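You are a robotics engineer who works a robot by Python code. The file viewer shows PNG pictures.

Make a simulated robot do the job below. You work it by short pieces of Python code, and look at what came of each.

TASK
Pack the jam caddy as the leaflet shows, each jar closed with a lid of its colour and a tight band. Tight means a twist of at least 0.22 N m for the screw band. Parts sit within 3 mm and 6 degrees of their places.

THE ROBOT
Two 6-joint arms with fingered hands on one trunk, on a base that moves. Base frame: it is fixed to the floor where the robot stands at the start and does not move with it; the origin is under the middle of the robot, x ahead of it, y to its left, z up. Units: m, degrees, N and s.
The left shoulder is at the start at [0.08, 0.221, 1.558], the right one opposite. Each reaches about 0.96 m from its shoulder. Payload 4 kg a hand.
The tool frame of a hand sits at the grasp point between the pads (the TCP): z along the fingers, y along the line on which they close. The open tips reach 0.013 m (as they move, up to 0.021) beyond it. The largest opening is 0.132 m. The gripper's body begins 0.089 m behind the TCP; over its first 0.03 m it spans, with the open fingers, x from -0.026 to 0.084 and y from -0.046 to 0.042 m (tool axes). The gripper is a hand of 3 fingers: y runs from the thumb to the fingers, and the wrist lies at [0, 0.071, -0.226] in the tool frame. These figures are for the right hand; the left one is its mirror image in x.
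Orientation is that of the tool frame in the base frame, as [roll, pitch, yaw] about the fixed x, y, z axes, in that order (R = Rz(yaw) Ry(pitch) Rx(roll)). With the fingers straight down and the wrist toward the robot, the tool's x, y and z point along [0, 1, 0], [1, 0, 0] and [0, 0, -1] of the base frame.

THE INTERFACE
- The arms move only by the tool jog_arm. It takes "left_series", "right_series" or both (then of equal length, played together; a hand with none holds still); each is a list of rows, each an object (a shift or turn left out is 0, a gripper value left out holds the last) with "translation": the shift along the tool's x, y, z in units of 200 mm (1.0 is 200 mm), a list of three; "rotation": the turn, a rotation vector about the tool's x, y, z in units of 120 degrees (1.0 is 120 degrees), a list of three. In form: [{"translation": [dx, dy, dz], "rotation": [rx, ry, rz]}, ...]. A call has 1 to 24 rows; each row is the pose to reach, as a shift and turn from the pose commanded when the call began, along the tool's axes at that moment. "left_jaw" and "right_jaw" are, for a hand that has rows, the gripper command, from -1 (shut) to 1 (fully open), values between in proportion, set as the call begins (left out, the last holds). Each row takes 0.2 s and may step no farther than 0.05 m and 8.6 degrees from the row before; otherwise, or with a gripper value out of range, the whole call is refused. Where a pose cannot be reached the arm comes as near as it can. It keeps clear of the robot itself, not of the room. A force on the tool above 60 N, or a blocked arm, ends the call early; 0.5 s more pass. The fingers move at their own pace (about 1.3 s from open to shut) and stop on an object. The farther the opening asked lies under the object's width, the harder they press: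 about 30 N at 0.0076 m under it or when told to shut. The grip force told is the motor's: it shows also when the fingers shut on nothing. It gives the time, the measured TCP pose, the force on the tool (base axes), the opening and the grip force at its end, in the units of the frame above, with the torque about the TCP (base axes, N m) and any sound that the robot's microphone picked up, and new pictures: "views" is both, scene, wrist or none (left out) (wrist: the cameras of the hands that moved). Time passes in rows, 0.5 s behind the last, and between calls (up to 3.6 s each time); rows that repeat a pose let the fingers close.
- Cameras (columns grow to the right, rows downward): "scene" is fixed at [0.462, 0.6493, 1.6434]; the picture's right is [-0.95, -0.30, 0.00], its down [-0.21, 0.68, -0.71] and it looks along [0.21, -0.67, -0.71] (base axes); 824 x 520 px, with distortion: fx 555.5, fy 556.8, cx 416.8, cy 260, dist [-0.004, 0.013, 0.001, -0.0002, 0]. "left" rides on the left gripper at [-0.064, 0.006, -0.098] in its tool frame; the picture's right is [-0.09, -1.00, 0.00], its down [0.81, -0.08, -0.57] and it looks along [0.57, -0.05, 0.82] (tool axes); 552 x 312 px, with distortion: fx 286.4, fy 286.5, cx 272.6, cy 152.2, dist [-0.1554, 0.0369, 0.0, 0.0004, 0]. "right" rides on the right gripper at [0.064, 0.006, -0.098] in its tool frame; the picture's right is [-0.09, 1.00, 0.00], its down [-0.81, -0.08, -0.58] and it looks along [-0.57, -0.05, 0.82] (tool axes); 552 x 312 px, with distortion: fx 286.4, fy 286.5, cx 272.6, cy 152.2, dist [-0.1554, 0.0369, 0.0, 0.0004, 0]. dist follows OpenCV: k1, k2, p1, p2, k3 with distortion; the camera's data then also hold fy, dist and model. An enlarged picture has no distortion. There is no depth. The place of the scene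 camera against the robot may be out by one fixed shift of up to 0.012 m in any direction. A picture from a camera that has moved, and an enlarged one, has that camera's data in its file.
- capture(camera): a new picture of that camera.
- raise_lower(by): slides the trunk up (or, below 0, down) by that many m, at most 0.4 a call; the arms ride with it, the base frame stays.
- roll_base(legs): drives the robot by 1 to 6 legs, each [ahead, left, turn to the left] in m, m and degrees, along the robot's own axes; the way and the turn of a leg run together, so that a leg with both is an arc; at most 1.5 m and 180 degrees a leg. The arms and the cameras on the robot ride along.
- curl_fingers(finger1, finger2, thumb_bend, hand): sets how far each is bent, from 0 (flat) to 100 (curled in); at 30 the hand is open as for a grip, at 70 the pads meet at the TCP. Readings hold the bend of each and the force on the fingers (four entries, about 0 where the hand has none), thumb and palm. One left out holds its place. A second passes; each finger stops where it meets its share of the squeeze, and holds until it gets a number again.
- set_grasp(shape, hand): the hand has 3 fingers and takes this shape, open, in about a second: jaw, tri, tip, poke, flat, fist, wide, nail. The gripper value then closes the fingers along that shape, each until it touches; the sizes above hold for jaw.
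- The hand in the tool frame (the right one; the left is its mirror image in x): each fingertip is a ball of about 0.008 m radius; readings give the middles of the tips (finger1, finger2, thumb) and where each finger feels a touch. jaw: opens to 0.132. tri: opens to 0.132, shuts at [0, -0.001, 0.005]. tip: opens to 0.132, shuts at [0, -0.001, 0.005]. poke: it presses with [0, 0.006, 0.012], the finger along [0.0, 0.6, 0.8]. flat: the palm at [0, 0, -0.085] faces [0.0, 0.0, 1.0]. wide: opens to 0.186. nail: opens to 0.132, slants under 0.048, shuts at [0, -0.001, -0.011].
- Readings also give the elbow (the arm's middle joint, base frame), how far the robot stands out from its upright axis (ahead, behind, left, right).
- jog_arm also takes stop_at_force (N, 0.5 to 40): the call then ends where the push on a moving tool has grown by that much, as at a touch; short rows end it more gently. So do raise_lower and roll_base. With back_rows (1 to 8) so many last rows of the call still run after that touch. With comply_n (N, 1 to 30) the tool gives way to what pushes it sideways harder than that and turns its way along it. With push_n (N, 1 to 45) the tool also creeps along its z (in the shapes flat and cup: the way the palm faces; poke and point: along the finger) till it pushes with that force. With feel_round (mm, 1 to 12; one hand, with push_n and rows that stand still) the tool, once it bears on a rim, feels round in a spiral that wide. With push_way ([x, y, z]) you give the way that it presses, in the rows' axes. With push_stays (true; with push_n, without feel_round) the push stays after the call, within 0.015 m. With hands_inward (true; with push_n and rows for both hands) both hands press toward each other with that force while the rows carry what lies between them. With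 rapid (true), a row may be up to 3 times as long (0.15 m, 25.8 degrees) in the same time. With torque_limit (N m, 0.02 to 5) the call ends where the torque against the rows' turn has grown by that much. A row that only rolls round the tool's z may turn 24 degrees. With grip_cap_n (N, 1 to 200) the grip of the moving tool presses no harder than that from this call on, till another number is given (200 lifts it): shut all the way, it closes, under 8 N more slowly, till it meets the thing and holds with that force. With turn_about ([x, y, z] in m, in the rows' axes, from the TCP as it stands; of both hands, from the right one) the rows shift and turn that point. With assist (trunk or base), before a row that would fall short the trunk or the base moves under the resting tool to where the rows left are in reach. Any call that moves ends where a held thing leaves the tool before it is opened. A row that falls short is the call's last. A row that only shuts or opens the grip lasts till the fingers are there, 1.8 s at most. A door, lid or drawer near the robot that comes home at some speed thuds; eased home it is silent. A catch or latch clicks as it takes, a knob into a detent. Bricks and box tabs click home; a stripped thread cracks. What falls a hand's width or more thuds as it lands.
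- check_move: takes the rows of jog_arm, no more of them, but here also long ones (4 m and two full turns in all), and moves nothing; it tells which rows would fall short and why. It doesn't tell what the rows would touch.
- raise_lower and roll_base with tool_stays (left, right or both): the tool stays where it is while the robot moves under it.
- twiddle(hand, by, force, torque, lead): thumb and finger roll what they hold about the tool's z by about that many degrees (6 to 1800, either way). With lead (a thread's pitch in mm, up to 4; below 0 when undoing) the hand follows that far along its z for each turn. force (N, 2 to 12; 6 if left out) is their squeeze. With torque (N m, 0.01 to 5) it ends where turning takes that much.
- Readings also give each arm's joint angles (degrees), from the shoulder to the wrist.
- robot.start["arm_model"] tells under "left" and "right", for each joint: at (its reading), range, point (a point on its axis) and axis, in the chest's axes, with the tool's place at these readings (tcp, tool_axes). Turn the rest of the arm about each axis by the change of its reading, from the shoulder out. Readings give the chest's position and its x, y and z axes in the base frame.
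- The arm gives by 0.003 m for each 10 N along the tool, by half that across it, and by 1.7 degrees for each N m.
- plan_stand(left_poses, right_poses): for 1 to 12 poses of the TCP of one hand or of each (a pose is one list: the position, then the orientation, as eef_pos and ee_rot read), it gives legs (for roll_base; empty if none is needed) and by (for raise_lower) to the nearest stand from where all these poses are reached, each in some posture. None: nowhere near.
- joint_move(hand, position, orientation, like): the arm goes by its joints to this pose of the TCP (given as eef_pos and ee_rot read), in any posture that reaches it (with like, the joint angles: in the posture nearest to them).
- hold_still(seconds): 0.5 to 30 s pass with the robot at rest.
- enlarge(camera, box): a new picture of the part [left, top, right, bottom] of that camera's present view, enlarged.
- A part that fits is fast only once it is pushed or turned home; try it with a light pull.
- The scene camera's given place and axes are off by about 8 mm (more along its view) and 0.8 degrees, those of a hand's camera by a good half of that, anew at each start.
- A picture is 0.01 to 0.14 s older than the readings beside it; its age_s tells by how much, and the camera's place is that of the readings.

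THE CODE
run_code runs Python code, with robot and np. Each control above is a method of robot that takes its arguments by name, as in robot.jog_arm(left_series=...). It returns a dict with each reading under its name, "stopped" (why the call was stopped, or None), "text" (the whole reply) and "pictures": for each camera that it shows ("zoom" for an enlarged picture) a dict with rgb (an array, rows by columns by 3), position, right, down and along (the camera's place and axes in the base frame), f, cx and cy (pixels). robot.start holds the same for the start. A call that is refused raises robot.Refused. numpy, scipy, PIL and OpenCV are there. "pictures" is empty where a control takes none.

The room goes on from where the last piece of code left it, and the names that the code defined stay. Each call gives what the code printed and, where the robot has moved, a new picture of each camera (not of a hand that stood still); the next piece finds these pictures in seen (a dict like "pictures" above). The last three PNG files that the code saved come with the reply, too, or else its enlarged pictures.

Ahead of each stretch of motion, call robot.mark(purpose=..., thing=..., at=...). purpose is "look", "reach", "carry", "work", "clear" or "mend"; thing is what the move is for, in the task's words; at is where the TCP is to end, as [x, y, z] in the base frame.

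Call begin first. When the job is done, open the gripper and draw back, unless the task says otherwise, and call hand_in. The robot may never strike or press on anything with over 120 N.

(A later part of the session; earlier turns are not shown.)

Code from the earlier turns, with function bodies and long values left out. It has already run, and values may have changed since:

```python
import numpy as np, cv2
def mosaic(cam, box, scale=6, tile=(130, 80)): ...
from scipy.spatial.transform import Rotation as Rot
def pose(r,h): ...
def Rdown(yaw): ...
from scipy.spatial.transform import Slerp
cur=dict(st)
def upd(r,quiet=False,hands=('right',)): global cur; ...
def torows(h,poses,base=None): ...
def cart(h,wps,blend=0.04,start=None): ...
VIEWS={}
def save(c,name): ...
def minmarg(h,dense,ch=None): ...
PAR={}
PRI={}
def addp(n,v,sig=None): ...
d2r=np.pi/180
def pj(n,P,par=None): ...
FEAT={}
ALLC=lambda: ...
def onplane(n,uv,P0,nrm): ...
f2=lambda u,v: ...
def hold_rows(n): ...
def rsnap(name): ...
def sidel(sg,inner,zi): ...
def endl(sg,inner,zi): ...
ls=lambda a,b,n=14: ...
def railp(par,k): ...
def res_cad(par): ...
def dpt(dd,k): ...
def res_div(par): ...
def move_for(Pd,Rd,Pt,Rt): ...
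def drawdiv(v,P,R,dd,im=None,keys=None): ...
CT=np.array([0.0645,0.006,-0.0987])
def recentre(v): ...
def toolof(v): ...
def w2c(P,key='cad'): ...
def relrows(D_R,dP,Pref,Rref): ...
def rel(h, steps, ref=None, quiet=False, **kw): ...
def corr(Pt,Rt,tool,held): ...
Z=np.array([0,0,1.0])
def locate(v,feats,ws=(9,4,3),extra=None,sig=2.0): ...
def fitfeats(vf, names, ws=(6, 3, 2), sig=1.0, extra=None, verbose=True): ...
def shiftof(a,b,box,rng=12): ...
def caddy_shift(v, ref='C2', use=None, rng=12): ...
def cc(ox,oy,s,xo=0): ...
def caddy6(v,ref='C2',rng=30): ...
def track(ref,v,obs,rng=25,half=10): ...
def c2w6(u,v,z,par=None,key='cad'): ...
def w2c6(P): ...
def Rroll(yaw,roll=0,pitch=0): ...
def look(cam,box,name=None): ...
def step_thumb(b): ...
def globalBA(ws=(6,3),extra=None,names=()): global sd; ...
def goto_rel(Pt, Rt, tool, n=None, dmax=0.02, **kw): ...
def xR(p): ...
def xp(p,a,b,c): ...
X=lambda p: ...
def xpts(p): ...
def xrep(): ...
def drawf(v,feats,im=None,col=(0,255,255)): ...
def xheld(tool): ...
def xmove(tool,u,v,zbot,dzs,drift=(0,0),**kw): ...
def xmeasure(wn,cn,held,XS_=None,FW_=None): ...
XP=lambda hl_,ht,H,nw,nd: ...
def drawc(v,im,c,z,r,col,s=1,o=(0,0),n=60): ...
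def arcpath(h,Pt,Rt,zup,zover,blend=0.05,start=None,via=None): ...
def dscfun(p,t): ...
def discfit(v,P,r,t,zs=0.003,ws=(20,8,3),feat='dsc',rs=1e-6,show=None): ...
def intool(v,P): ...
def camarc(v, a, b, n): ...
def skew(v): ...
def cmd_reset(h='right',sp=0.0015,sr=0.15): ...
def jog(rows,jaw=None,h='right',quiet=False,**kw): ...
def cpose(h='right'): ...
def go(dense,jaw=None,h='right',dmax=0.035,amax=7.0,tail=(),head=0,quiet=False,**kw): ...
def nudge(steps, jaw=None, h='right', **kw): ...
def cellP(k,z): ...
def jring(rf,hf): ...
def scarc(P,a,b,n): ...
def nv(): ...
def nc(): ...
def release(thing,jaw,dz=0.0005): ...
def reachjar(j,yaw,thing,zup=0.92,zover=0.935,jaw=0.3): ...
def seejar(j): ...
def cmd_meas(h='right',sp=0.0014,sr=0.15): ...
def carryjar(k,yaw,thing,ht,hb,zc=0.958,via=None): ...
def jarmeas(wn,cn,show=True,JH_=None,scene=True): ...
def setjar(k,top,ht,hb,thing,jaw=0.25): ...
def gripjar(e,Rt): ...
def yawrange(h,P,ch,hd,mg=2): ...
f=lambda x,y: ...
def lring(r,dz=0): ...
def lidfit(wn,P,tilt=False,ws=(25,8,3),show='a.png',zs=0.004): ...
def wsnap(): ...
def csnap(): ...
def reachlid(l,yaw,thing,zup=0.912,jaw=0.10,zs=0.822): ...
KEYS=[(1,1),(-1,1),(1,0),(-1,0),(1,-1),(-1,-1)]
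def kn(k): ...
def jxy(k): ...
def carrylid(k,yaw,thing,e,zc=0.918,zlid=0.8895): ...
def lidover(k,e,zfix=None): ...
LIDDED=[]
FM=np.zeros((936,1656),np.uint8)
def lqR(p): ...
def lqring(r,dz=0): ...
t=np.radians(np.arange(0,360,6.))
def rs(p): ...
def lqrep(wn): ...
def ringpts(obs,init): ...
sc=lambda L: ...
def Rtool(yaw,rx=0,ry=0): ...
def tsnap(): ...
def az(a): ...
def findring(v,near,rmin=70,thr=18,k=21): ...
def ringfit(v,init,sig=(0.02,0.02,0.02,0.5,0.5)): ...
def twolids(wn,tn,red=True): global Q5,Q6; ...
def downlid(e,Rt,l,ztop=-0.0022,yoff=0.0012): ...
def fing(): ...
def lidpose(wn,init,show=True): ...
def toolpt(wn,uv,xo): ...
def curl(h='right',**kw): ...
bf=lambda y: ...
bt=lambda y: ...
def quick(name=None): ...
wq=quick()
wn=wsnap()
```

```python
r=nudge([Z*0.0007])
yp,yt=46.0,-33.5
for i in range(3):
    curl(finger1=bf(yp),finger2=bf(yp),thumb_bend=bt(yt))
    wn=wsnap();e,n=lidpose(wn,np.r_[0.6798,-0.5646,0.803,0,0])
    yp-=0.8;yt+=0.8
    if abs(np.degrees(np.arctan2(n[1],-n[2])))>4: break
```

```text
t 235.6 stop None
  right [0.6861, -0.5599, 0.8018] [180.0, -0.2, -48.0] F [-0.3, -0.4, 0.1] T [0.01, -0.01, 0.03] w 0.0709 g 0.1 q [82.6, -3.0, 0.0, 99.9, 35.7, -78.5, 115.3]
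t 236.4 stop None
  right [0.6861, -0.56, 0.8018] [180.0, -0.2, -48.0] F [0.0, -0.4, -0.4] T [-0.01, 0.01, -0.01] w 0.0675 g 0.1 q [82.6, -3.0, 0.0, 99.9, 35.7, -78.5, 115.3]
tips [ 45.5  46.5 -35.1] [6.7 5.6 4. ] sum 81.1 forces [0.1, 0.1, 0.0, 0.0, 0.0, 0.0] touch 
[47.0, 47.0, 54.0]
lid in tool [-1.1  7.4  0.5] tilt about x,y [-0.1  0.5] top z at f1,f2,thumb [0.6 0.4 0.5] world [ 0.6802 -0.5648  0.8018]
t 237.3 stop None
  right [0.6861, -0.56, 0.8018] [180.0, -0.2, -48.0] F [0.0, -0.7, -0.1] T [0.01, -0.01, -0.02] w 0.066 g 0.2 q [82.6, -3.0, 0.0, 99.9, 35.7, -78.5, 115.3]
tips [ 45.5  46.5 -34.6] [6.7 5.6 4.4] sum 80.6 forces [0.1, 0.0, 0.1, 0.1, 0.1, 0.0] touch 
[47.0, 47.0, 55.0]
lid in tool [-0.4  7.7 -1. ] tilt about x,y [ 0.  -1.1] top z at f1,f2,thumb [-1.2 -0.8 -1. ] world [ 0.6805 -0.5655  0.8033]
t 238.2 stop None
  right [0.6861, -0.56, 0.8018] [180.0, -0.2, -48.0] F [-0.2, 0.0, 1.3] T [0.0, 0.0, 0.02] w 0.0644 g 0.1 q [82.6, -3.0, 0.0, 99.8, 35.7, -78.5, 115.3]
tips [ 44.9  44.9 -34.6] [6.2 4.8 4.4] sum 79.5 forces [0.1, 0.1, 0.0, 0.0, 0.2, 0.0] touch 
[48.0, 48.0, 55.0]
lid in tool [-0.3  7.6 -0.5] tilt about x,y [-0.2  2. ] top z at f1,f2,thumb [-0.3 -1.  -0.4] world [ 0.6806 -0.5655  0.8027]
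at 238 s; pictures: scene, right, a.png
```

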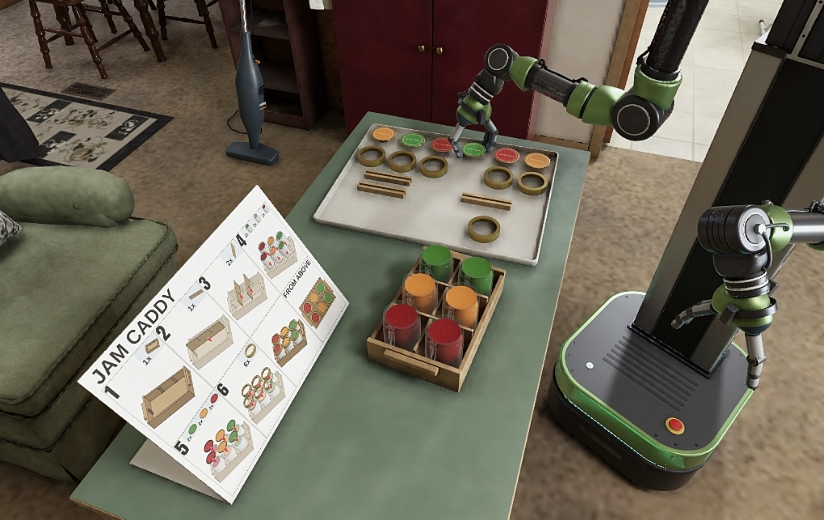

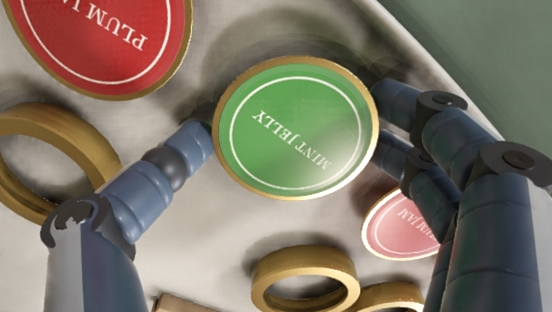

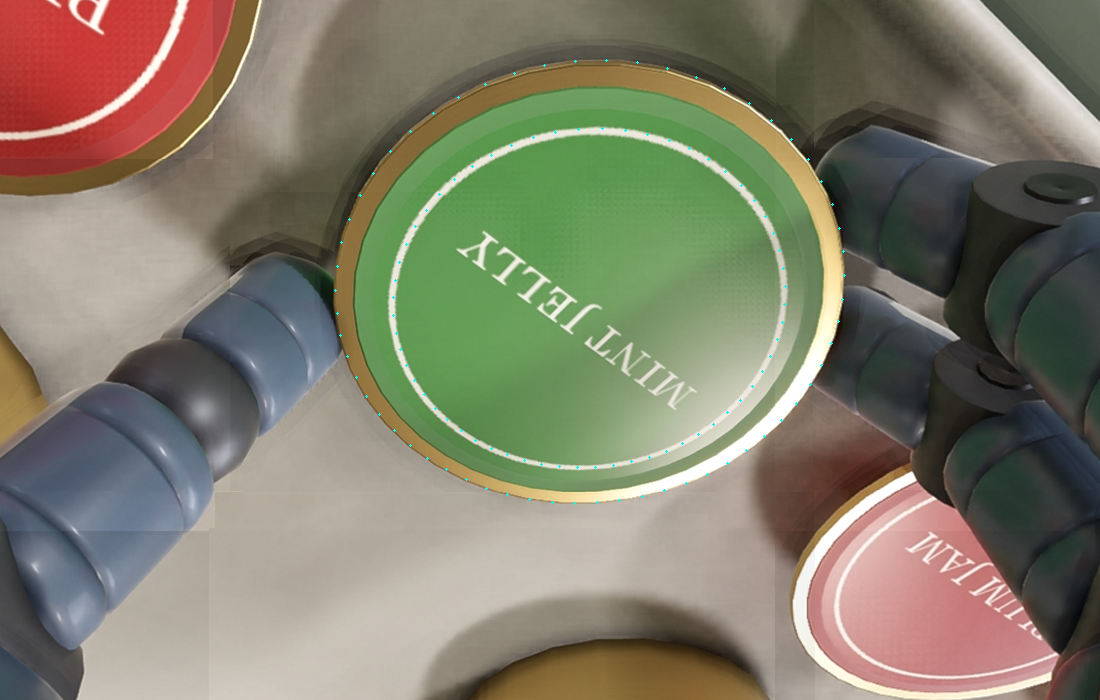

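```python
import inspect
wn=wsnap();e,n=lidpose(wn,np.r_[0.680,-0.565,0.804,0,0]);fing();print(cur['right_bend'],cur['right_eef_pos'],yp,yt)
```

```text
lid in tool [-0.4  7.7 -0.7] tilt about x,y [1.4 1.6] top z at f1,f2,thumb [ 0.4 -0.2 -1.5] world [ 0.6805 -0.5655  0.8029]
tips [ 44.9  44.9 -34.6] [6.2 4.8 4.4] sum 79.5 forces [0.1, 0.1, 0.0, 0.0, 0.2, 0.0] touch 
[48.0, 48.0, 55.0] [0.6861, -0.56, 0.8018] 43.60000000000001 -31.1
at 238 s; pictures: a.png
```

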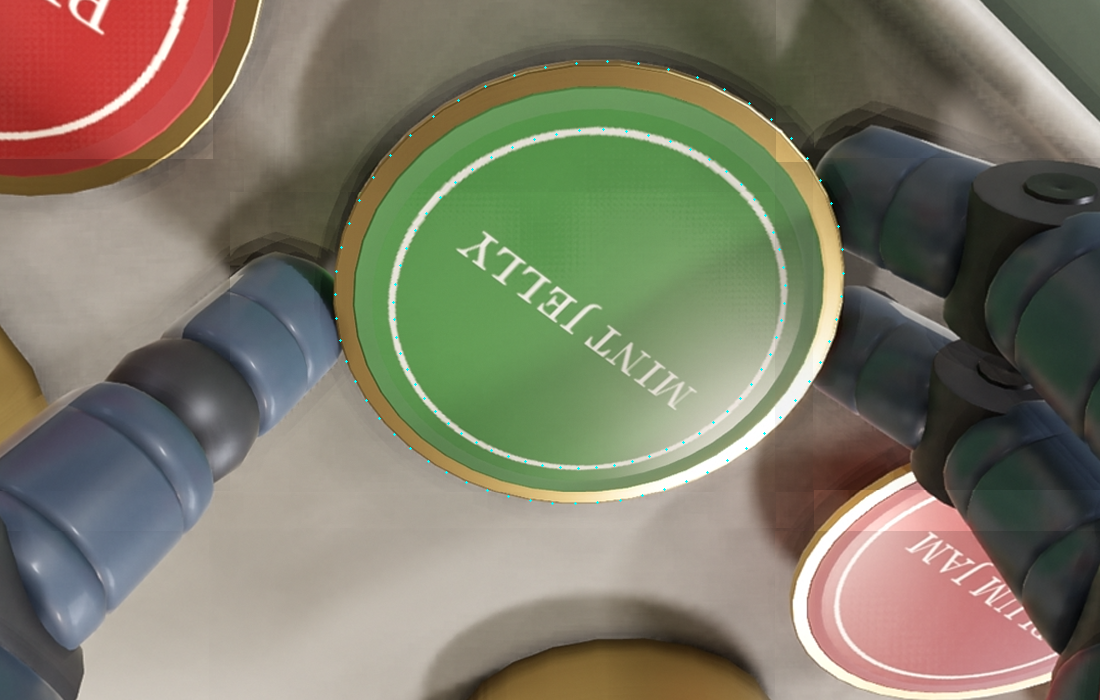

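```python
curl(finger1=bf(yp),finger2=bf(yp),thumb_bend=bt(yt))
wn=wsnap();e,n=lidpose(wn,np.r_[0.680,-0.565,0.804,0,0]);print(cur['time_s'])
```

```text
t 239.1 stop None
  right [0.6861, -0.56, 0.8018] [180.0, -0.2, -48.0] F [-0.4, -0.2, 0.3] T [0.0, 0.01, 0.0] w 0.0631 g 0.2 q [82.6, -3.0, 0.0, 99.9, 35.7, -78.5, 115.3]
tips [ 44.9  44.9 -31.7] [6.2 4.8 4.2] sum 76.6 forces [0.1, 0.0, 0.0, 0.0, 0.1, 0.1] touch 
[48.0, 48.0, 56.0]
lid in tool [-0.2  9.3 -2.5] tilt about x,y [-1.3  1.4] top z at f1,f2,thumb [-2.9 -3.4 -1.7] world [ 0.6794 -0.5667  0.8047]
239.1
at 239 s; pictures: scene, a.png
```

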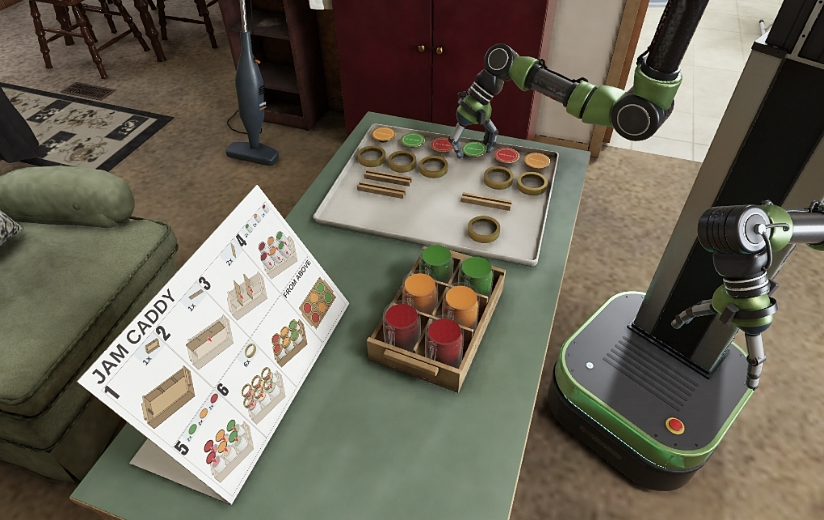

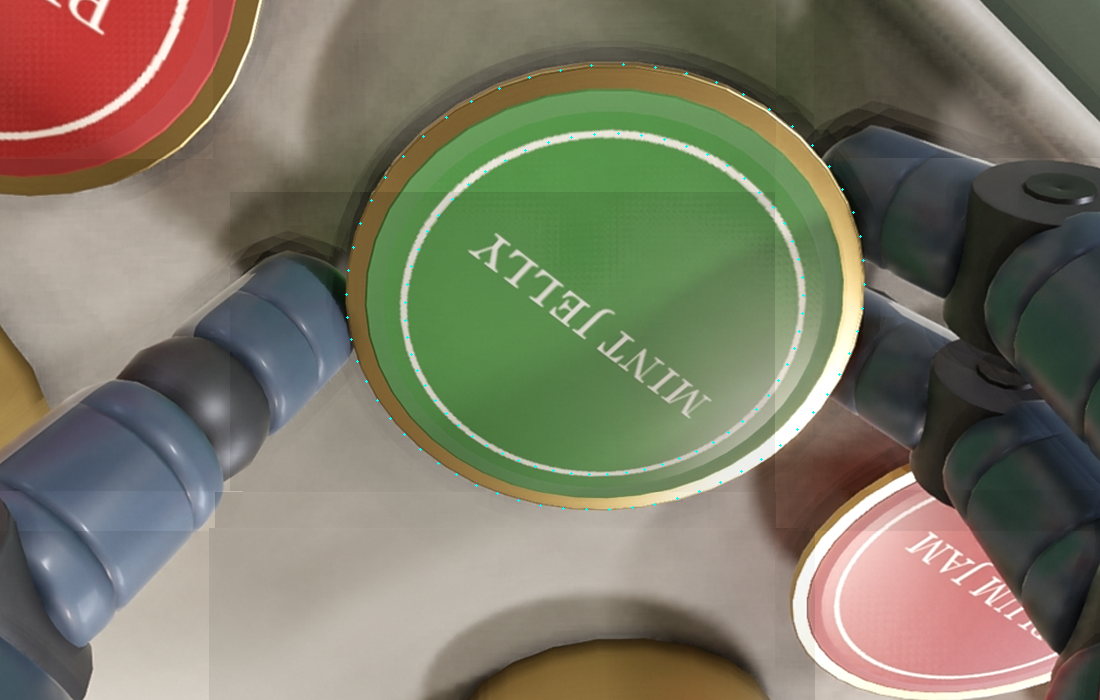

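```python
yp,yt=42.6,-29.8
curl(finger1=bf(yp),finger2=bf(yp),thumb_bend=bt(yt))
wn=wsnap();e,n=lidpose(wn,np.r_[0.679,-0.567,0.806,0,0]);print(cur['time_s'])
```

```text
t 240.0 stop None
  right [0.6861, -0.56, 0.8018] [180.0, -0.2, -48.0] F [-0.1, -0.5, -0.6] T [0.02, -0.02, -0.01] w 0.0598 g 0.2 q [82.6, -3.0, 0.0, 99.9, 35.7, -78.5, 115.3]
tips [ 43.   42.9 -31.4] [6.8 5.  3.7] sum 74.4 forces [0.0, 0.0, 0.0, 0.0, 0.1, 0.0] touch 
[49.0, 49.0, 57.0]
lid in tool [-0.2 10.  -4.8] tilt about x,y [-7.3  0.7] top z at f1,f2,thumb [-8.6 -8.9 -0.6] world [ 0.6789 -0.5672  0.807 ]
240.0
at 240 s; pictures: scene, right, a.png
```

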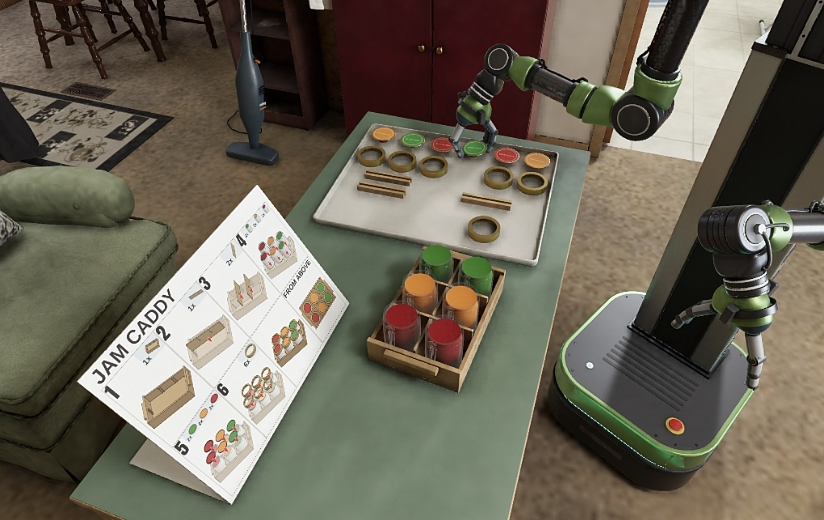

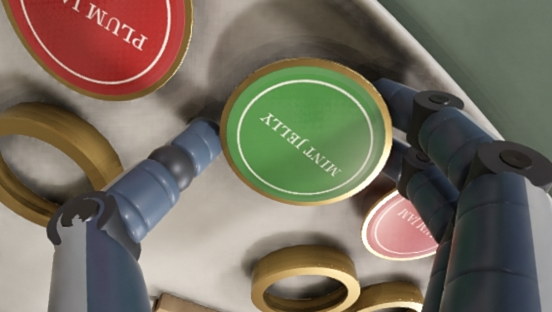

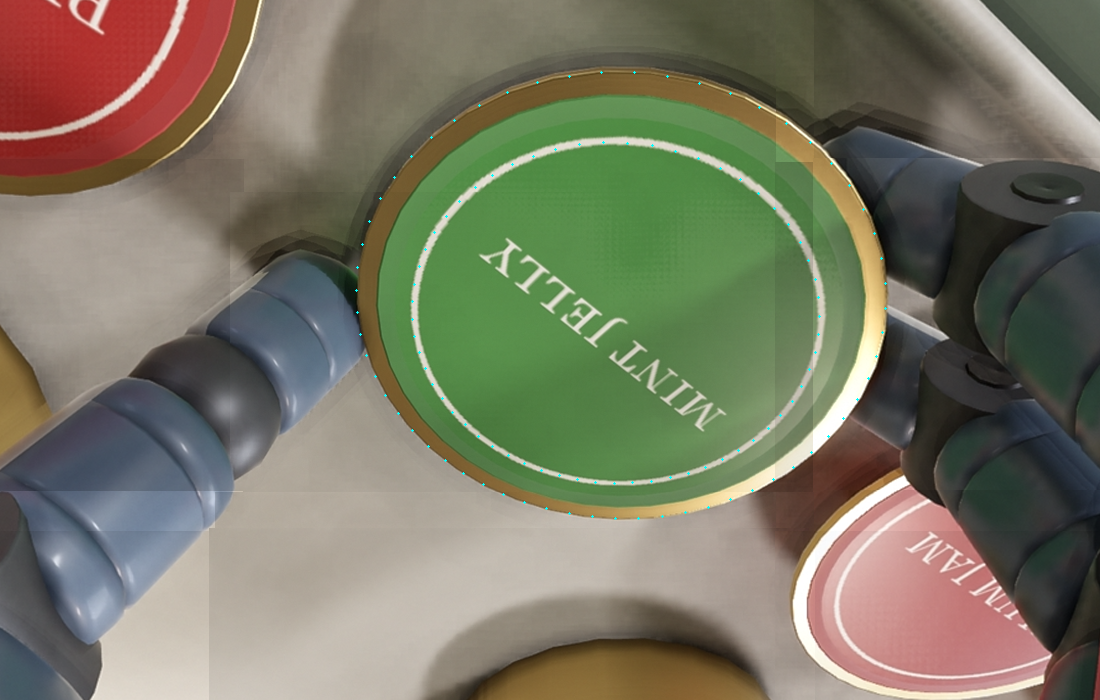

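```python
r=upd(robot.hold_still(seconds=2.0),hands=('right',));fing()
wn=wsnap();e,n=lidpose(wn,np.r_[0.679,-0.567,0.807,0,0]);print(cur['time_s'])
```

```text
t 242.0 stop None
  right [0.6861, -0.56, 0.8018] [180.0, -0.2, -48.0] F [-0.4, -0.4, -0.5] T [0.04, 0.01, -0.05] w 0.0598 g 0.4 q [82.6, -3.0, 0.0, 99.8, 35.7, -78.5, 115.3]
tips [ 43.   42.9 -31.4] [6.8 5.  3.7] sum 74.4 forces [0.1, 0.0, 0.0, 0.0, 0.0, 0.0] touch 
lid in tool [ 0.4 10.2 -5.4] tilt about x,y [-6.8  1. ] top z at f1,f2,thumb [-8.9 -9.2 -1.5] world [ 0.6791 -0.5678  0.8076]
242.0
at 242 s; pictures: scene, a.png
```

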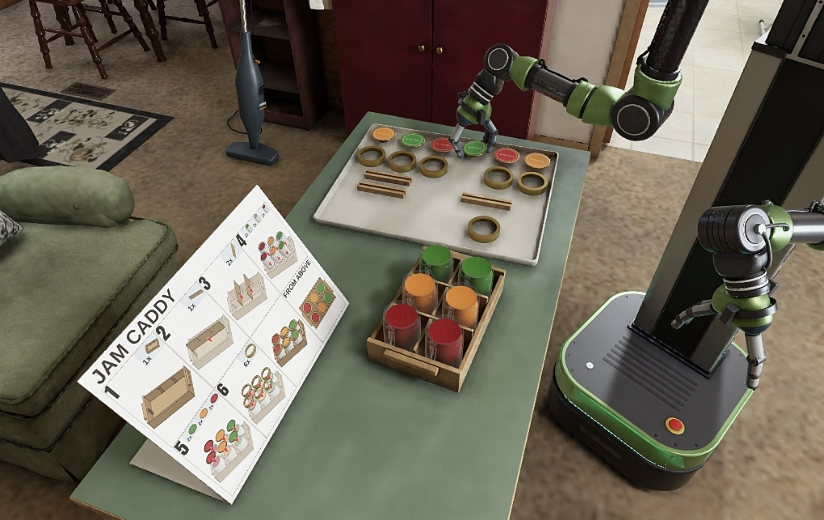

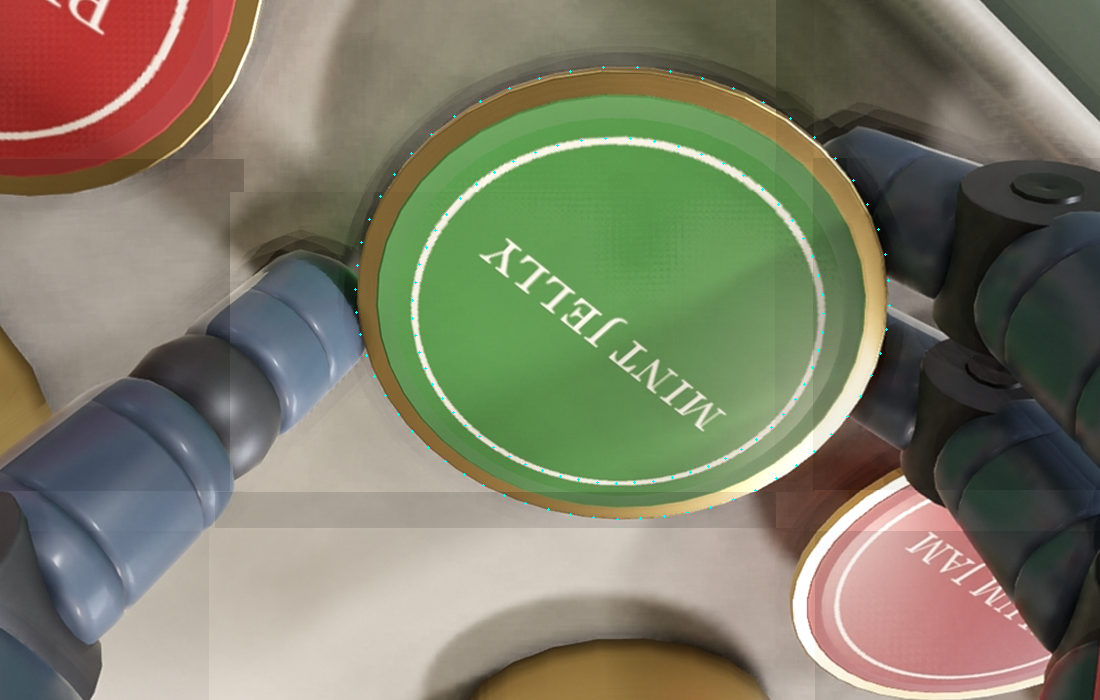

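```python
def shiftof(a,b,x,y,w=50):
    A=cv2.cvtColor(VIEWS[a]['rgb'],cv2.COLOR_RGB2GRAY).astype(np.float32);B=cv2.cvtColor(VIEWS[b]['rgb'],cv2.COLOR_RGB2GRAY).astype(np.float32)
    M=np.eye(2,3,dtype=np.float32)
    cc,M=cv2.findTransformECC(A[y-w:y+w,x-w:x+w],B[y-w:y+w,x-w:x+w],M,cv2.MOTION_TRANSLATION,(3,100,1e-6),None,3)
    return np.round(M[:,2],2),round(cc,3)
for x,y in ((810,360),(990,500),(690,400),(1140,400),(600,380),(1230,280)):
    print((x,y),shiftof('WR94','WR95',x,y))
```

```text
(810, 360) (array([-0.,  0.], dtype=float32), 1.0)
(990, 500) (array([-0., -0.], dtype=float32), 1.0)
(690, 400) (array([-0.01,  0.02], dtype=float32), 1.0)
(1140, 400) (array([-0.12,  0.68], dtype=float32), 0.944)
(600, 380) (array([0.  , 0.01], dtype=float32), 1.0)
(1230, 280) (array([-0.65, -0.28], dtype=float32), 0.98)
at 242 s; pictures: none, as the robot has not moved
```

```python
def ease(dense,dmax=0.035,amax=6.0,n0=3,n1=4):
    # resample with eased start and end
    Ps=np.array([p for p,_ in dense]);Rs=Rot.from_matrix(np.array([r for _,r in dense]))
    ds=np.maximum(np.linalg.norm(np.diff(Ps,axis=0),axis=1)/dmax,(Rs[1:]*Rs[:-1].inv()).magnitude()/d2r/amax)+1e-9
    s=np.r_[0,np.cumsum(ds)];T=s[-1]
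    n=int(np.ceil(T+n0/2+n1/2));i=np.arange(n)+0.5
    v=np.minimum(1,np.minimum(i/n0,(n-i)/n1));q=np.cumsum(v);q*=T/q[-1];q=np.minimum(q,T)
    sl=Slerp(s,Rs)
    return [(np.array([np.interp(x,s,Ps[:,j]) for j in range(3)]),sl(x).as_matrix()) for x in q]
def play(ps,jaw=None,h='right',**kw):
    nchunk=int(np.ceil(len(ps)/24));sz=int(np.ceil(len(ps)/nchunk))
    for i in range(0,len(ps),sz):
        r=jog(torows(h,ps[i:i+sz],base=cpose(h)),jaw if i==0 else None,h,**kw)
        if r['stopped']: break
    return r
def carrypath(k,Rt,e,zt=0.902,zc=0.912):
    P0,R0=cpose();Pt=np.r_[jxy(k)-(Rt@np.r_[e[:2],0])[:2],zt]
    sl=Slerp([0,1],Rot.from_matrix(np.array([R0,Rt])))
    f=float(np.clip((-0.19-P0[1])/(Pt[1]-P0[1]),0.4,0.85))
    w=[(np.r_[P0[:2],0.842],R0),(np.r_[P0[:2]+f*(Pt-P0)[:2],zc],sl(f).as_matrix()),(np.r_[Pt[:2],zc],Rt),(Pt,Rt)]
    dense=cart('right',w,blend=0.02,start=(P0,R0))
    m=minmarg('right',dense);print('margin',m);assert m>2
    return dense,Pt
k=(-1,-1);e=np.array([0.0001,0.0097,-0.005])
dense,Pt=carrypath(k,Rdown(34),e);ps=ease(dense,dmax=0.036)
print(len(ps),np.round([np.linalg.norm(ps[i+1][0]-ps[i][0])*1000 for i in range(len(ps)-1)],0),Pt)
assert len(ps)<=24
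robot.mark(purpose='carry',thing='green lid',at=[float(x) for x in np.r_[Pt[:2],0.884]])
r=play(ps);fing()
wn=wsnap();cn=csnap();tool=toolof(wn)
e,n=lidpose(wn,np.r_[tool[0]+tool[1]@e,0,0],show=False)
save(drawf(wn,{'Qw':t,'Qo':t,**{kn(k2):t for k2 in KEYS}}),'a.png')
```

```text
margin 17.155117943381214
19 [18. 26. 36. 36. 36. 36. 36. 36. 36. 36. 36. 36. 36. 36. 31. 20. 10.  4.] [ 0.5616 -0.0718  0.902 ]
t 246.3 stop None
  right [0.5623, -0.0722, 0.8995] [-179.9, 0.1, 33.9] F [-0.3, 0.1, 0.6] T [0.0, -0.01, -0.01] w 0.0597 g 0.2 q [13.2, 13.8, 0.0, 96.1, 39.0, -96.4, 113.6]
tips [ 43.   42.9 -31.4] [6.8 5.  3.7] sum 74.4 forces [0.0, 0.1, 0.1, 0.0, 0.1, 0.0] touch 
lid in tool [-0.7 10.4 -3.8] tilt about x,y [-7.1  1.6] top z at f1,f2,thumb [-7.4 -7.9  0.3] world [ 0.567  -0.0815  0.9033]
at 246 s; pictures: scene, right, a.png
```

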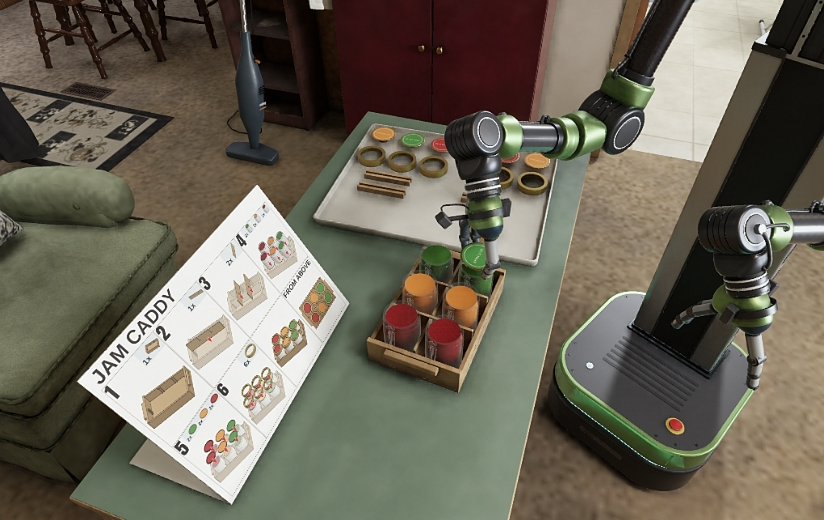

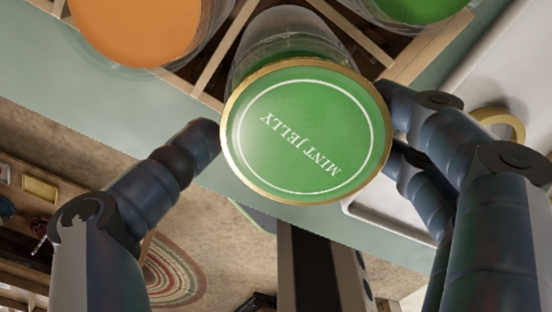

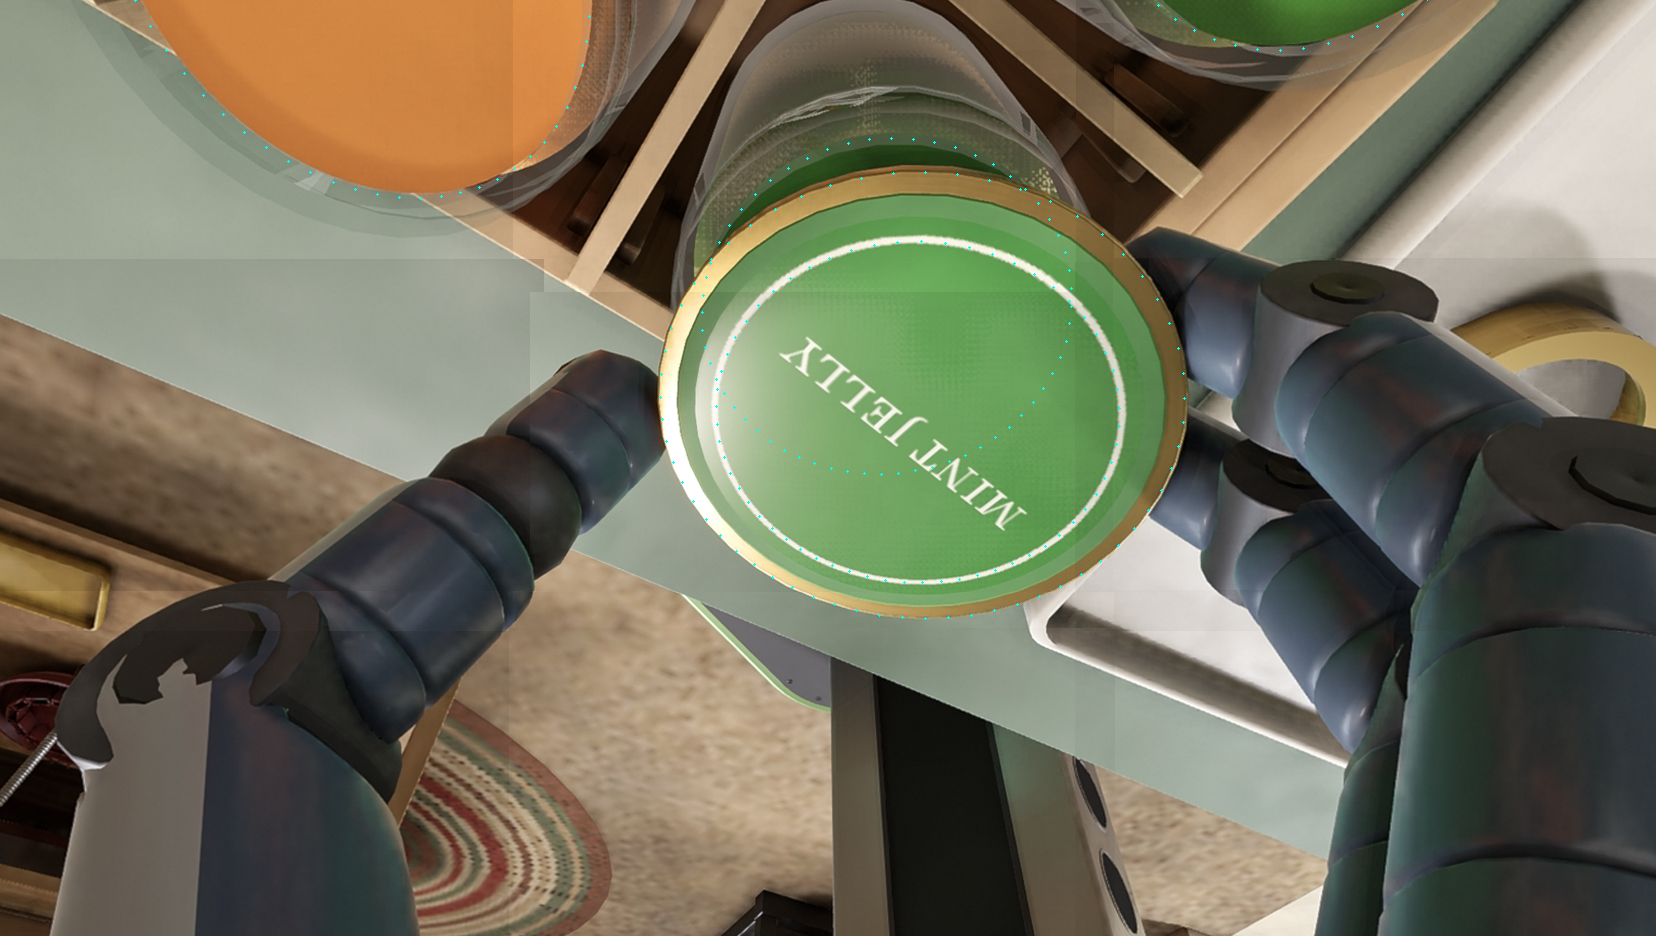

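```python
def visarc(wn,fn,lidq,step=8.):
    tq=np.radians(np.arange(0,360,step));uv=pj(wn,FEAT[fn][0](PAR,tq))
    M=cv2.dilate((FM>0).astype(np.uint8),np.ones((31,31),np.uint8))
    M=M|np.roll(M,60,axis=1)
    M2=np.zeros_like(M);cv2.fillPoly(M2,[pj(wn,FEAT['Qo'][0](PAR,t)).astype(np.int32)],1);M2=cv2.dilate(M2,np.ones((21,21),np.uint8))
    M[:330]=0
    M=M|M2
    ok=(uv[:,0]>10)&(uv[:,0]<1646)&(uv[:,1]>10)&(uv[:,1]<926)&(M[np.clip(uv[:,1].astype(int),0,935),np.clip(uv[:,0].astype(int),0,1655)]==0)
    return tq[ok]
def viewfix(wn,k):
    fw={}
    c=toolof(wn)[0]+toolof(wn)[1]@CT
    for k2 in KEYS:
        if k2 in LIDDED:
            tq=visarc(wn,'W'+kn(k2),None)
            if len(tq)>3: fw['W'+kn(k2)]=tq
        else:
            tq=visarc(wn,kn(k2),None)
            if k2!=k: tq=tq[np.cos(tq-np.arctan2(jxy(k2)[1]-c[1],jxy(k2)[0]-c[0]))>-0.2]
            else: tq=tq[:0]
            if len(tq)>3: fw[kn(k2)]=tq
    PRI['v_'+wn]=(PRI['v_'+wn][0],np.r_[[0.001]*3,[0.06*d2r]*3]) if isinstance(PRI['v_'+wn],tuple) else PRI['v_'+wn]
    if fw: fitfeats({wn:fw},['v_'+wn],ws=(12,6,3),sig=1.5)
    return fw
print(PRI['v_'+wn]);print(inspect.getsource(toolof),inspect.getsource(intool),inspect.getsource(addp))
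fw=viewfix(wn,k);tool=toolof(wn);print(tool[0],np.round(PAR['v_'+wn][:3]*1000,1))
ej=intool(wn,np.r_[jxy(k),0.8805]);print('jar mouth in tool',np.round(ej*1000,1))
save(drawf(wn,{**fw,kn(k):t})[:500],'a.png')
```

```text
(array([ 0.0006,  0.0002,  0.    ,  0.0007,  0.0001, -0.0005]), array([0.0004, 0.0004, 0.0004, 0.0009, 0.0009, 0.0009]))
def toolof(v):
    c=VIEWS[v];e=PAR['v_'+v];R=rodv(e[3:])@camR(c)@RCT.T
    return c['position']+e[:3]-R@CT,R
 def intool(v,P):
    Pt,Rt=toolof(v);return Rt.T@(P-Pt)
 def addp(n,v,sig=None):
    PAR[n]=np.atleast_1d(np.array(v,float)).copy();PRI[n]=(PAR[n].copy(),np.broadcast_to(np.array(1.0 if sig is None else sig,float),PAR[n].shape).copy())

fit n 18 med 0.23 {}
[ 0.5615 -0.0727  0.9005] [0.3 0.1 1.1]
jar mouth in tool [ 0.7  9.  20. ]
at 246 s; pictures: a.png
```

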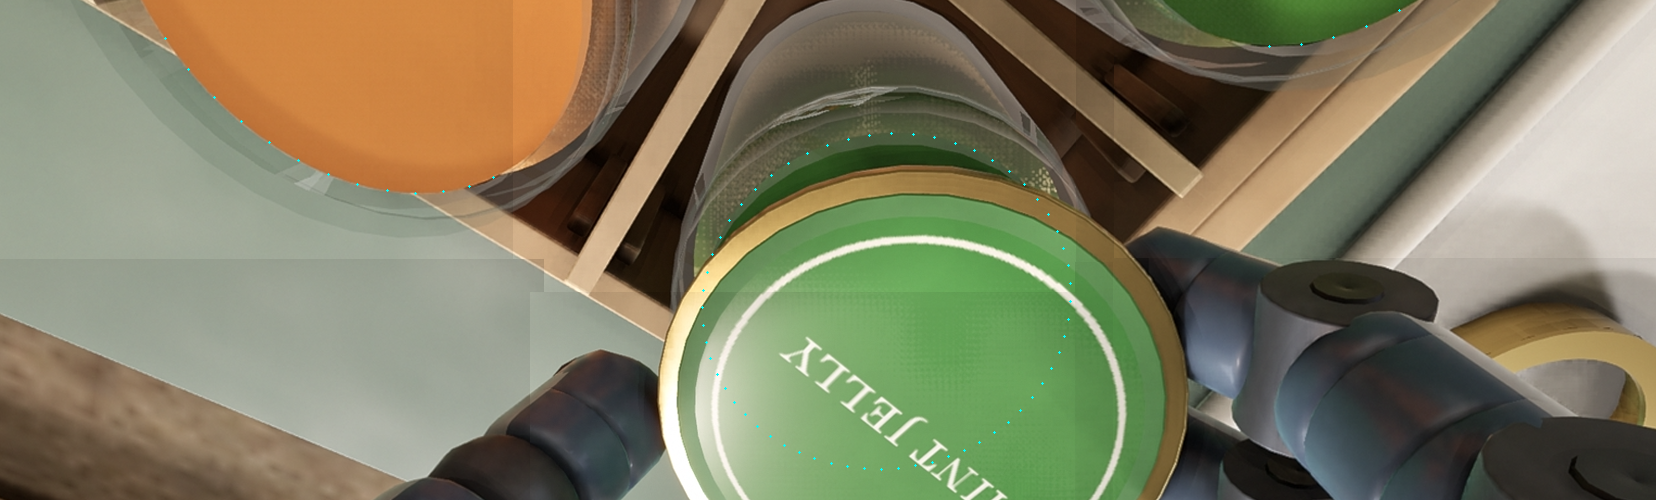

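```python
nudge([-Z*0.0025,-Z*0.0045],stop_at_force=2)
curl(finger1=bf(47.2),finger2=bf(47.2))
wn=wsnap();fw=viewfix(wn,k);tool=toolof(wn)
e,n=lidpose(wn,np.r_[tool[0]+tool[1]@np.array([0,0.01,-0.002]),0,0]);ej=intool(wn,np.r_[jxy(k),0.8805]);print('jar mouth in tool',np.round(ej*1000,1))
```

```text
t 247.1 stop None
  right [0.5611, -0.0706, 0.8954] [-179.9, 0.1, 33.9] F [0.8, -0.5, -0.9] T [0.02, 0.01, 0.01] w 0.0597 g 0.0 q [13.2, 13.7, 0.0, 95.6, 38.9, -95.8, 113.2]
t 248.0 stop None
  right [0.561, -0.0706, 0.8954] [-179.8, 0.0, 33.9] F [-0.4, 0.2, 0.5] T [0.01, 0.0, -0.01] w 0.0631 g 0.1 q [13.2, 13.7, 0.0, 95.6, 38.9, -95.8, 113.2]
tips [ 46.9  47.2 -31.4] [5.9 4.8 3.7] sum 78.4 forces [0.0, 0.0, 0.0, 0.1, 0.0, 0.0] touch 
[46.0, 46.0, 57.0]
fit n 18 med 0.14 {}
lid in tool [ 0.8  9.4 12.8] tilt about x,y [-1.7 -0.1] top z at f1,f2,thumb [11.9 11.9 13.8] world [ 0.5669 -0.0796  0.8829]
jar mouth in tool [ 0.8  9.7 15.2]
at 248 s; pictures: scene, right, a.png
```

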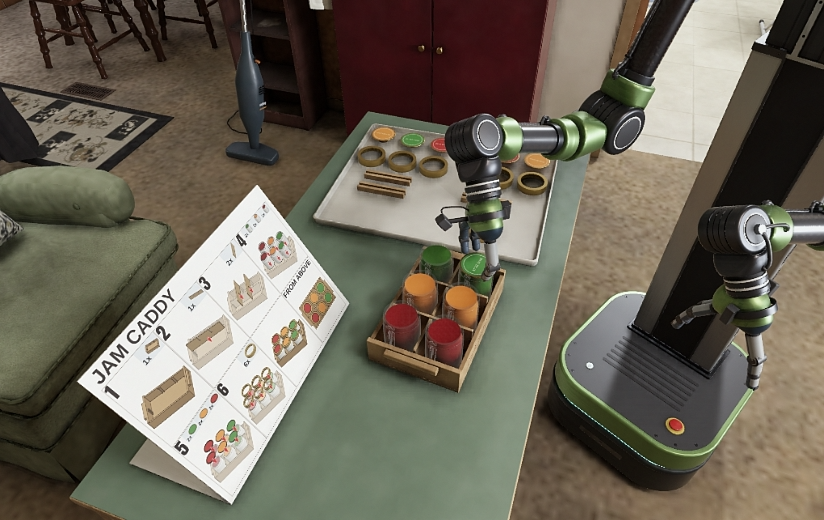

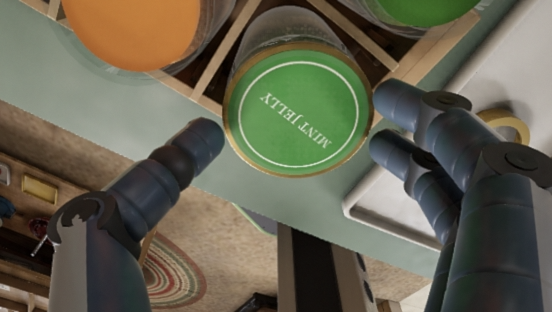

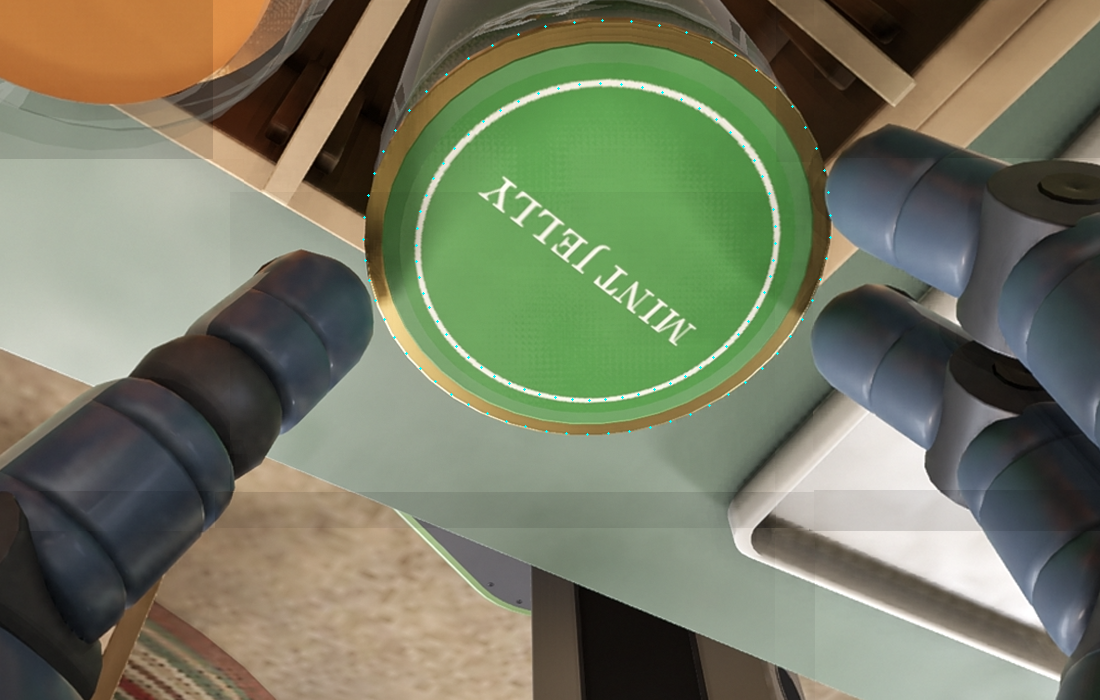

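```python
cn=csnap()
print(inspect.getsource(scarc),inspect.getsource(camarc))
fs={'Qw':scarc(PAR['lq'][:3],0,354,40)};fw2={'Qw':t,'Qo':camarc(wn,0,354,60)}
fitfeats({wn:{'Qw':t},cn:fs},['lq'],ws=(4,3),sig=1.0)
print(PAR['lq'],np.degrees(PAR['lq'][3:]),(PAR['lq'][:2]-jxy(k))*1000)
u=pj(cn,PAR['lq'][:3]).astype(int)
im=VIEWS[cn]['rgb'];print(im.shape,u)
a=cv2.resize(im[max(u[1]-110,0):u[1]+150,max(u[0]-150,0):u[0]+150],None,fx=3,fy=3,interpolation=cv2.INTER_CUBIC)
b=cv2.resize(drawf(cn,fs)[max(u[1]-110,0):u[1]+150,max(u[0]-150,0):u[0]+150],None,fx=3,fy=3,interpolation=cv2.INTER_CUBIC)
save(np.hstack([a,b]),'a.png')
save(cv2.resize(VIEWS[wn]['rgb'][0:400,600:1200],None,fx=2.5,fy=2.5,interpolation=cv2.INTER_CUBIC),'b.png')
```

```text
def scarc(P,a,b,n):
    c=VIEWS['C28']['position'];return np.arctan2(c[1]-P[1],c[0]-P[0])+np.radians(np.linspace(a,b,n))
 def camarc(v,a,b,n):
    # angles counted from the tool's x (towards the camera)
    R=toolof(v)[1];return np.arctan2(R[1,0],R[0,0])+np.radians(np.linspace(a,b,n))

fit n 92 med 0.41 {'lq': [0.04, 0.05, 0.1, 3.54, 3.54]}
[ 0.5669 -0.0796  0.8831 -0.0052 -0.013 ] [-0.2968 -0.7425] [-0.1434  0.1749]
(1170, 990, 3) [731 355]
at 248 s; pictures: a.png, b.png
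```

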